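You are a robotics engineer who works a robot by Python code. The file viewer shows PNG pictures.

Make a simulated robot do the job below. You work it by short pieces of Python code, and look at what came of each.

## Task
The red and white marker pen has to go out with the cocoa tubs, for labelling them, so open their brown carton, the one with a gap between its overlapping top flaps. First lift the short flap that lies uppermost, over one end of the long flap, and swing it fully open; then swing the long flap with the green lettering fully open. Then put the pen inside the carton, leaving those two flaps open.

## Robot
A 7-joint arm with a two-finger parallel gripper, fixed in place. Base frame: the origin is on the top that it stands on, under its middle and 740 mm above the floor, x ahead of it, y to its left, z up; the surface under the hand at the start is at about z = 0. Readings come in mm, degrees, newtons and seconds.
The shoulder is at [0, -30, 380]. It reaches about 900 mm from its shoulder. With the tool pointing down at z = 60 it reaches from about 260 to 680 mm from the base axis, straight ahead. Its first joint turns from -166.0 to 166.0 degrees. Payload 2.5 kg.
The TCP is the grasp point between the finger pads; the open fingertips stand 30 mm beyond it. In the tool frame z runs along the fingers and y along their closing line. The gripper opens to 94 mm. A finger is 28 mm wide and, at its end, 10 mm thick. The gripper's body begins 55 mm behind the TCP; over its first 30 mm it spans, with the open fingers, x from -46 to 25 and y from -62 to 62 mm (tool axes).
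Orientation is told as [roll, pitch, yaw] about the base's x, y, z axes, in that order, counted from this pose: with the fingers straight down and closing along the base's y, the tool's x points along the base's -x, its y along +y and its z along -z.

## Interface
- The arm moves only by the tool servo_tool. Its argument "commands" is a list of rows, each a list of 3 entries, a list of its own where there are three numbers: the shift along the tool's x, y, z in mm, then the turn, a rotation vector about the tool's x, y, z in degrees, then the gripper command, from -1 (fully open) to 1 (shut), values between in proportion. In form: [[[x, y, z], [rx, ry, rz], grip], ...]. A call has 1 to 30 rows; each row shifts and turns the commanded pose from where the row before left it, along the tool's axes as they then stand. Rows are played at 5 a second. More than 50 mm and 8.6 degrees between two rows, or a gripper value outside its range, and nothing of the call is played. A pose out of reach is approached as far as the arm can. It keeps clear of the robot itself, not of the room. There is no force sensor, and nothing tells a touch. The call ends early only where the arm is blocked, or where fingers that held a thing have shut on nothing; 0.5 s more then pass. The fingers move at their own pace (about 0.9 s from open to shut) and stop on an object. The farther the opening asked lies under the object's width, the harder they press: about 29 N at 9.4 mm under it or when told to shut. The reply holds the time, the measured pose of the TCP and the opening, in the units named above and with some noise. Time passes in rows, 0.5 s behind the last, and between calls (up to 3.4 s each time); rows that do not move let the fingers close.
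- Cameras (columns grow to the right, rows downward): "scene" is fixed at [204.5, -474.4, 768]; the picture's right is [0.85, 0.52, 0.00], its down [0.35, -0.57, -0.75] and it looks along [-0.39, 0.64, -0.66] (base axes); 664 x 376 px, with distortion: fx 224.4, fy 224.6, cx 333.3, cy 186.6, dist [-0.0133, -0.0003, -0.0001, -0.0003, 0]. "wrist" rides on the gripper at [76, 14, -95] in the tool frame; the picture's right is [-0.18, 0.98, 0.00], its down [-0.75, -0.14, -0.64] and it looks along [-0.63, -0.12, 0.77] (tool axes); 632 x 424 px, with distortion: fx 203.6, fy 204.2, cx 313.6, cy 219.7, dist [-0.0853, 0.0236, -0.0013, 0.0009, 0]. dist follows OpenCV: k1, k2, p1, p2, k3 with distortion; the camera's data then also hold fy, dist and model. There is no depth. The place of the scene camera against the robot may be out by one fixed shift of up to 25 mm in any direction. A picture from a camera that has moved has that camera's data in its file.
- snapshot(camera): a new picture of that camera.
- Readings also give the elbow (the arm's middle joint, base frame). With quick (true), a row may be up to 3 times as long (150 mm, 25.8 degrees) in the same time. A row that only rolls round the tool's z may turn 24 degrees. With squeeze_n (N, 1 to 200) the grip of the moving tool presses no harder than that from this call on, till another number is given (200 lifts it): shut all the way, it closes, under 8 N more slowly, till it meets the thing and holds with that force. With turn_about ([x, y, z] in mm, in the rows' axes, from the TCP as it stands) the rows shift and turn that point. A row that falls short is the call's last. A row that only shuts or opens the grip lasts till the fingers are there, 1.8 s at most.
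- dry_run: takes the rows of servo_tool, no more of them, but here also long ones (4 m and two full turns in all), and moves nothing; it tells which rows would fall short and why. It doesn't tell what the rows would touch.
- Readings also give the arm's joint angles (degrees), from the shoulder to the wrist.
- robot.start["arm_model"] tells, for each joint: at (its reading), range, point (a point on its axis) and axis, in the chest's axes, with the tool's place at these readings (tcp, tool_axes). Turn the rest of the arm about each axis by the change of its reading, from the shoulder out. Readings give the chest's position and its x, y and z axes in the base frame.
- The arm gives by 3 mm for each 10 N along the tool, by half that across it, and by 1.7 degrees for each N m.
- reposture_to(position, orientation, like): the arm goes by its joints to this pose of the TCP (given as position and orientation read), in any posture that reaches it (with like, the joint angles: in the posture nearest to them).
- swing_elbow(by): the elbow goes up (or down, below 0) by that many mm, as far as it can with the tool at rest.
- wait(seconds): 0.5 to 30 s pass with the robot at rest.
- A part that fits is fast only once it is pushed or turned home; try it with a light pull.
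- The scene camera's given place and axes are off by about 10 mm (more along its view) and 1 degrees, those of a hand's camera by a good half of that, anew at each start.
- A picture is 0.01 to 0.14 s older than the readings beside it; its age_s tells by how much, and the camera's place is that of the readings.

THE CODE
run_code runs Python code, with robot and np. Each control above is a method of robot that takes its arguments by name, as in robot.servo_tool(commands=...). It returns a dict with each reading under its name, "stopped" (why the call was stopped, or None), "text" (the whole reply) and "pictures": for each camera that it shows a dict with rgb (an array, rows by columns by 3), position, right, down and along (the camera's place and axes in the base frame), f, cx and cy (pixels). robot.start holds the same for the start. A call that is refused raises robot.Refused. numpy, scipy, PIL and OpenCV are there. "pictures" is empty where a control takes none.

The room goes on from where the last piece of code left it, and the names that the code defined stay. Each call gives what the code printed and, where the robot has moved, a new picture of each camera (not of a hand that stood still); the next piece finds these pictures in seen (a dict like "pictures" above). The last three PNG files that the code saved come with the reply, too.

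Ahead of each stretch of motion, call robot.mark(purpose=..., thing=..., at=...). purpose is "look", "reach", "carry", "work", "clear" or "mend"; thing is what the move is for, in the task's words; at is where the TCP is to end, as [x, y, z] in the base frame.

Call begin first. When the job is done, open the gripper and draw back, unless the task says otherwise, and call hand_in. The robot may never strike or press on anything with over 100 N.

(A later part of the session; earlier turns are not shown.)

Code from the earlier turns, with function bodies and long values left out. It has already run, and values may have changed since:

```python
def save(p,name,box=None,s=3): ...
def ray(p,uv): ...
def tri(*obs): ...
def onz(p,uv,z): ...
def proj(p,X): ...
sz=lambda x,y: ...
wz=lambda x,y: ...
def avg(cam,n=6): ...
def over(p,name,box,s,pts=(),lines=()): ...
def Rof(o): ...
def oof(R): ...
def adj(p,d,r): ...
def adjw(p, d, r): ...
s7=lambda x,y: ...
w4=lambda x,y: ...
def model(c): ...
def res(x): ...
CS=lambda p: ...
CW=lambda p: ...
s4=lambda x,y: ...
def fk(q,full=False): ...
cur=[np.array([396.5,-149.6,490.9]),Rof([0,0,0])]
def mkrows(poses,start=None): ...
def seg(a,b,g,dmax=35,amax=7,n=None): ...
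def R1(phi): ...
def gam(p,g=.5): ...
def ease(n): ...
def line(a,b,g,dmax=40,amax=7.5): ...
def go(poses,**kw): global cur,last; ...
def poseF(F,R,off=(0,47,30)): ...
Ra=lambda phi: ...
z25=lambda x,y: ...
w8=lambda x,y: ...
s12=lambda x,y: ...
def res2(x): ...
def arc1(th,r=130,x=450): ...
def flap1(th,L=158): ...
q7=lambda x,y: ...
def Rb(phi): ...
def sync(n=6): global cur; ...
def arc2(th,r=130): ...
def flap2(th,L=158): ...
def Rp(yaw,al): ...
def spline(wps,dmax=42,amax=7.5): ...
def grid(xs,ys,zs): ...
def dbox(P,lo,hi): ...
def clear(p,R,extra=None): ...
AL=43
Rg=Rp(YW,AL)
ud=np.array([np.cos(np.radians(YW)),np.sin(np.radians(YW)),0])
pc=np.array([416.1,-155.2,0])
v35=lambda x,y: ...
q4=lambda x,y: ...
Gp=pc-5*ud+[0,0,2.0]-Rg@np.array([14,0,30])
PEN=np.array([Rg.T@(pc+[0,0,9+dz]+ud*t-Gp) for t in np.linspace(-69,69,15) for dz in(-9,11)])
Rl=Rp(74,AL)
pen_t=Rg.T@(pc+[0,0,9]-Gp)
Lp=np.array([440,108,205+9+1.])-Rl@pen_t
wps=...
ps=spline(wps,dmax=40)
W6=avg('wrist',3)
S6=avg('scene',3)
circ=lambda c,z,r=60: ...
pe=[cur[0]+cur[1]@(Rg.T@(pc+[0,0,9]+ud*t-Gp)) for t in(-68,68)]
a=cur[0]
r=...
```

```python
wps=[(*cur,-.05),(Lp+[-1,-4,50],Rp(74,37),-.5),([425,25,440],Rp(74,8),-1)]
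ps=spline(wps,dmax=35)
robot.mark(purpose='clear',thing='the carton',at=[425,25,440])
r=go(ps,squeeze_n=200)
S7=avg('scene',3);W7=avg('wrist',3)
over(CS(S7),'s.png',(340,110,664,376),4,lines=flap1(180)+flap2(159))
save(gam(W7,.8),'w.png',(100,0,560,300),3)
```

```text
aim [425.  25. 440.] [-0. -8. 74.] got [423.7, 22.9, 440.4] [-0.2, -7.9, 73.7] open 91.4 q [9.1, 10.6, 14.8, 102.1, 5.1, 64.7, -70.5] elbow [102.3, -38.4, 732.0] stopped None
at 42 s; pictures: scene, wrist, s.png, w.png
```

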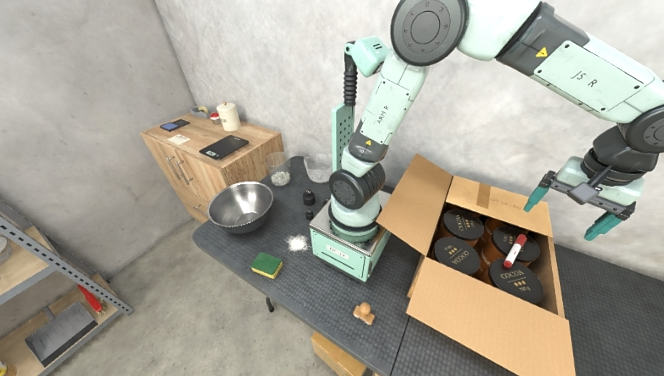

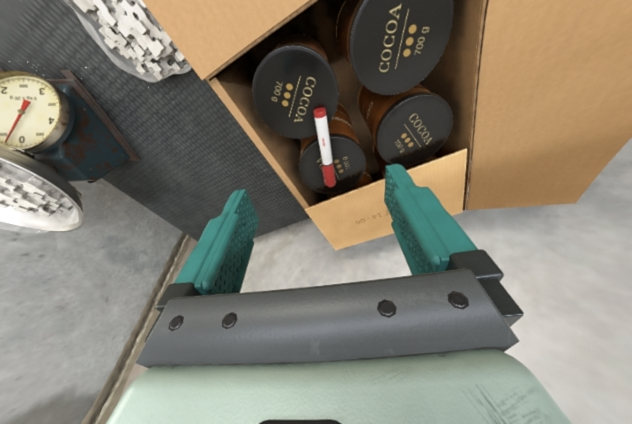

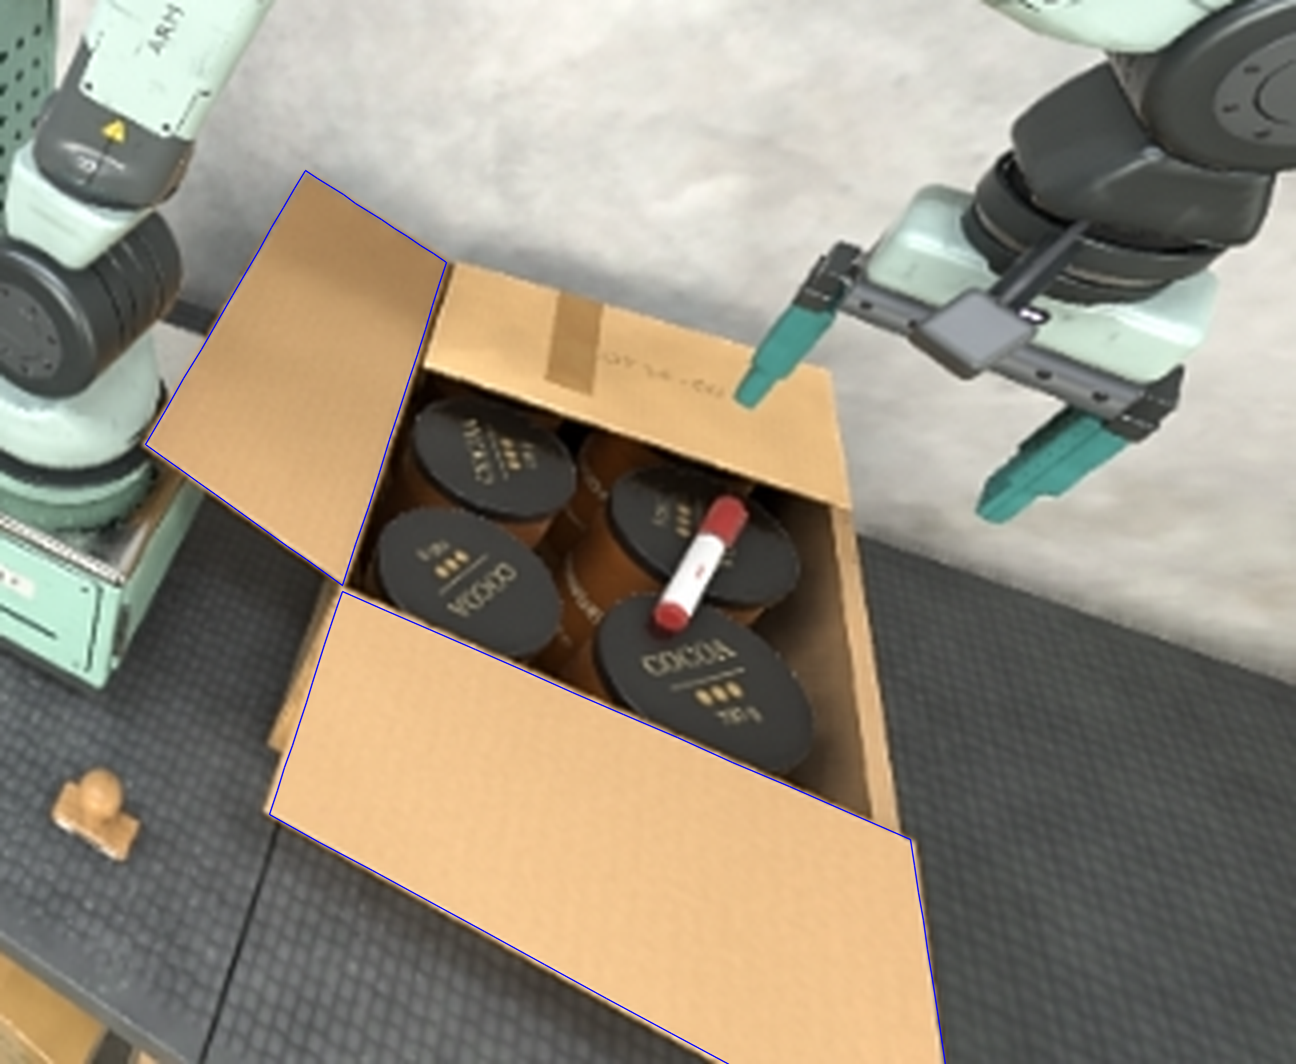

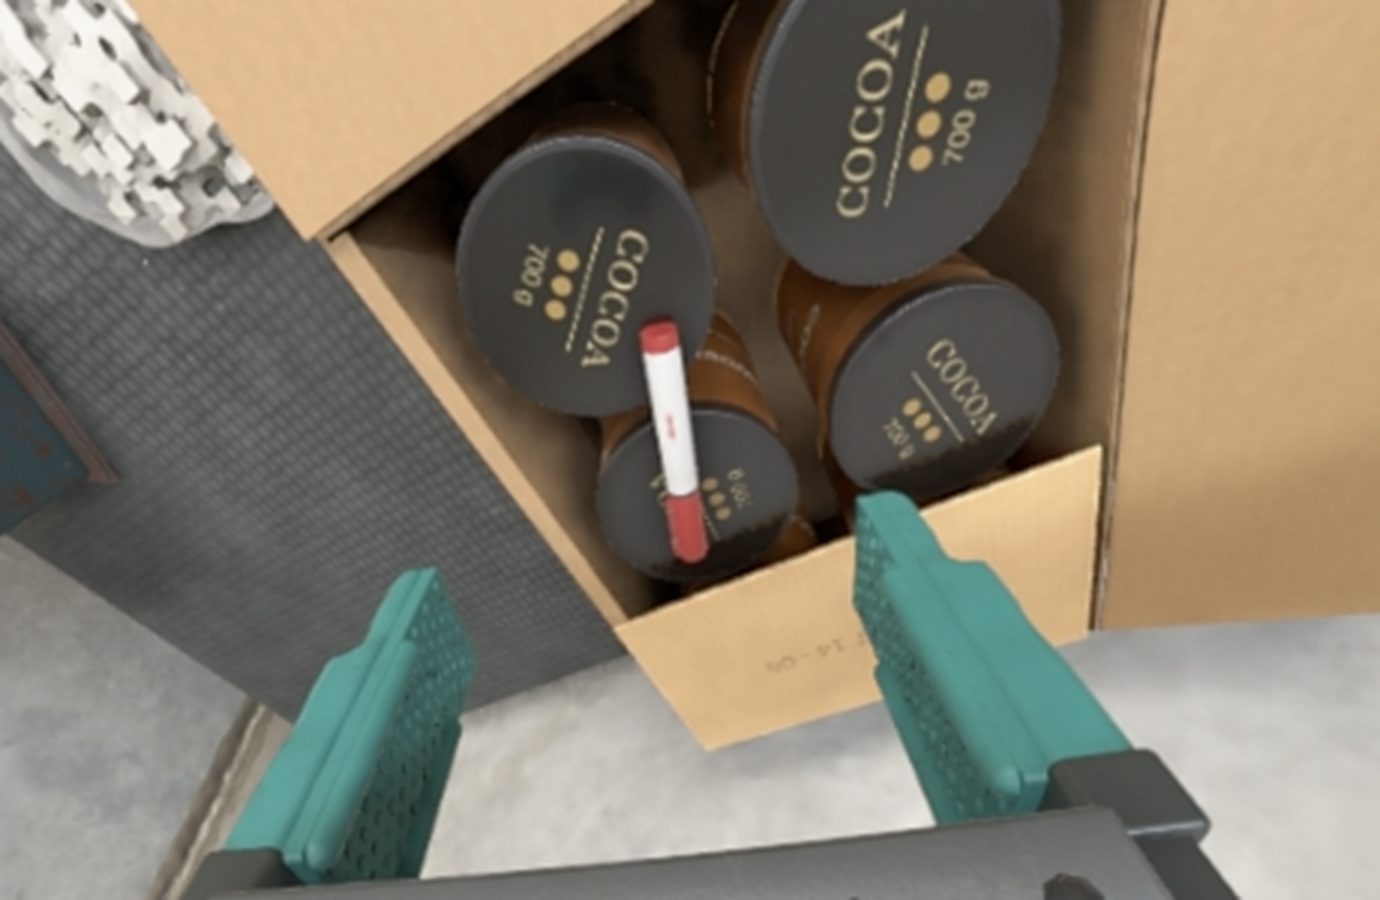

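Request:
hand_in()

```text
Handed in.
```

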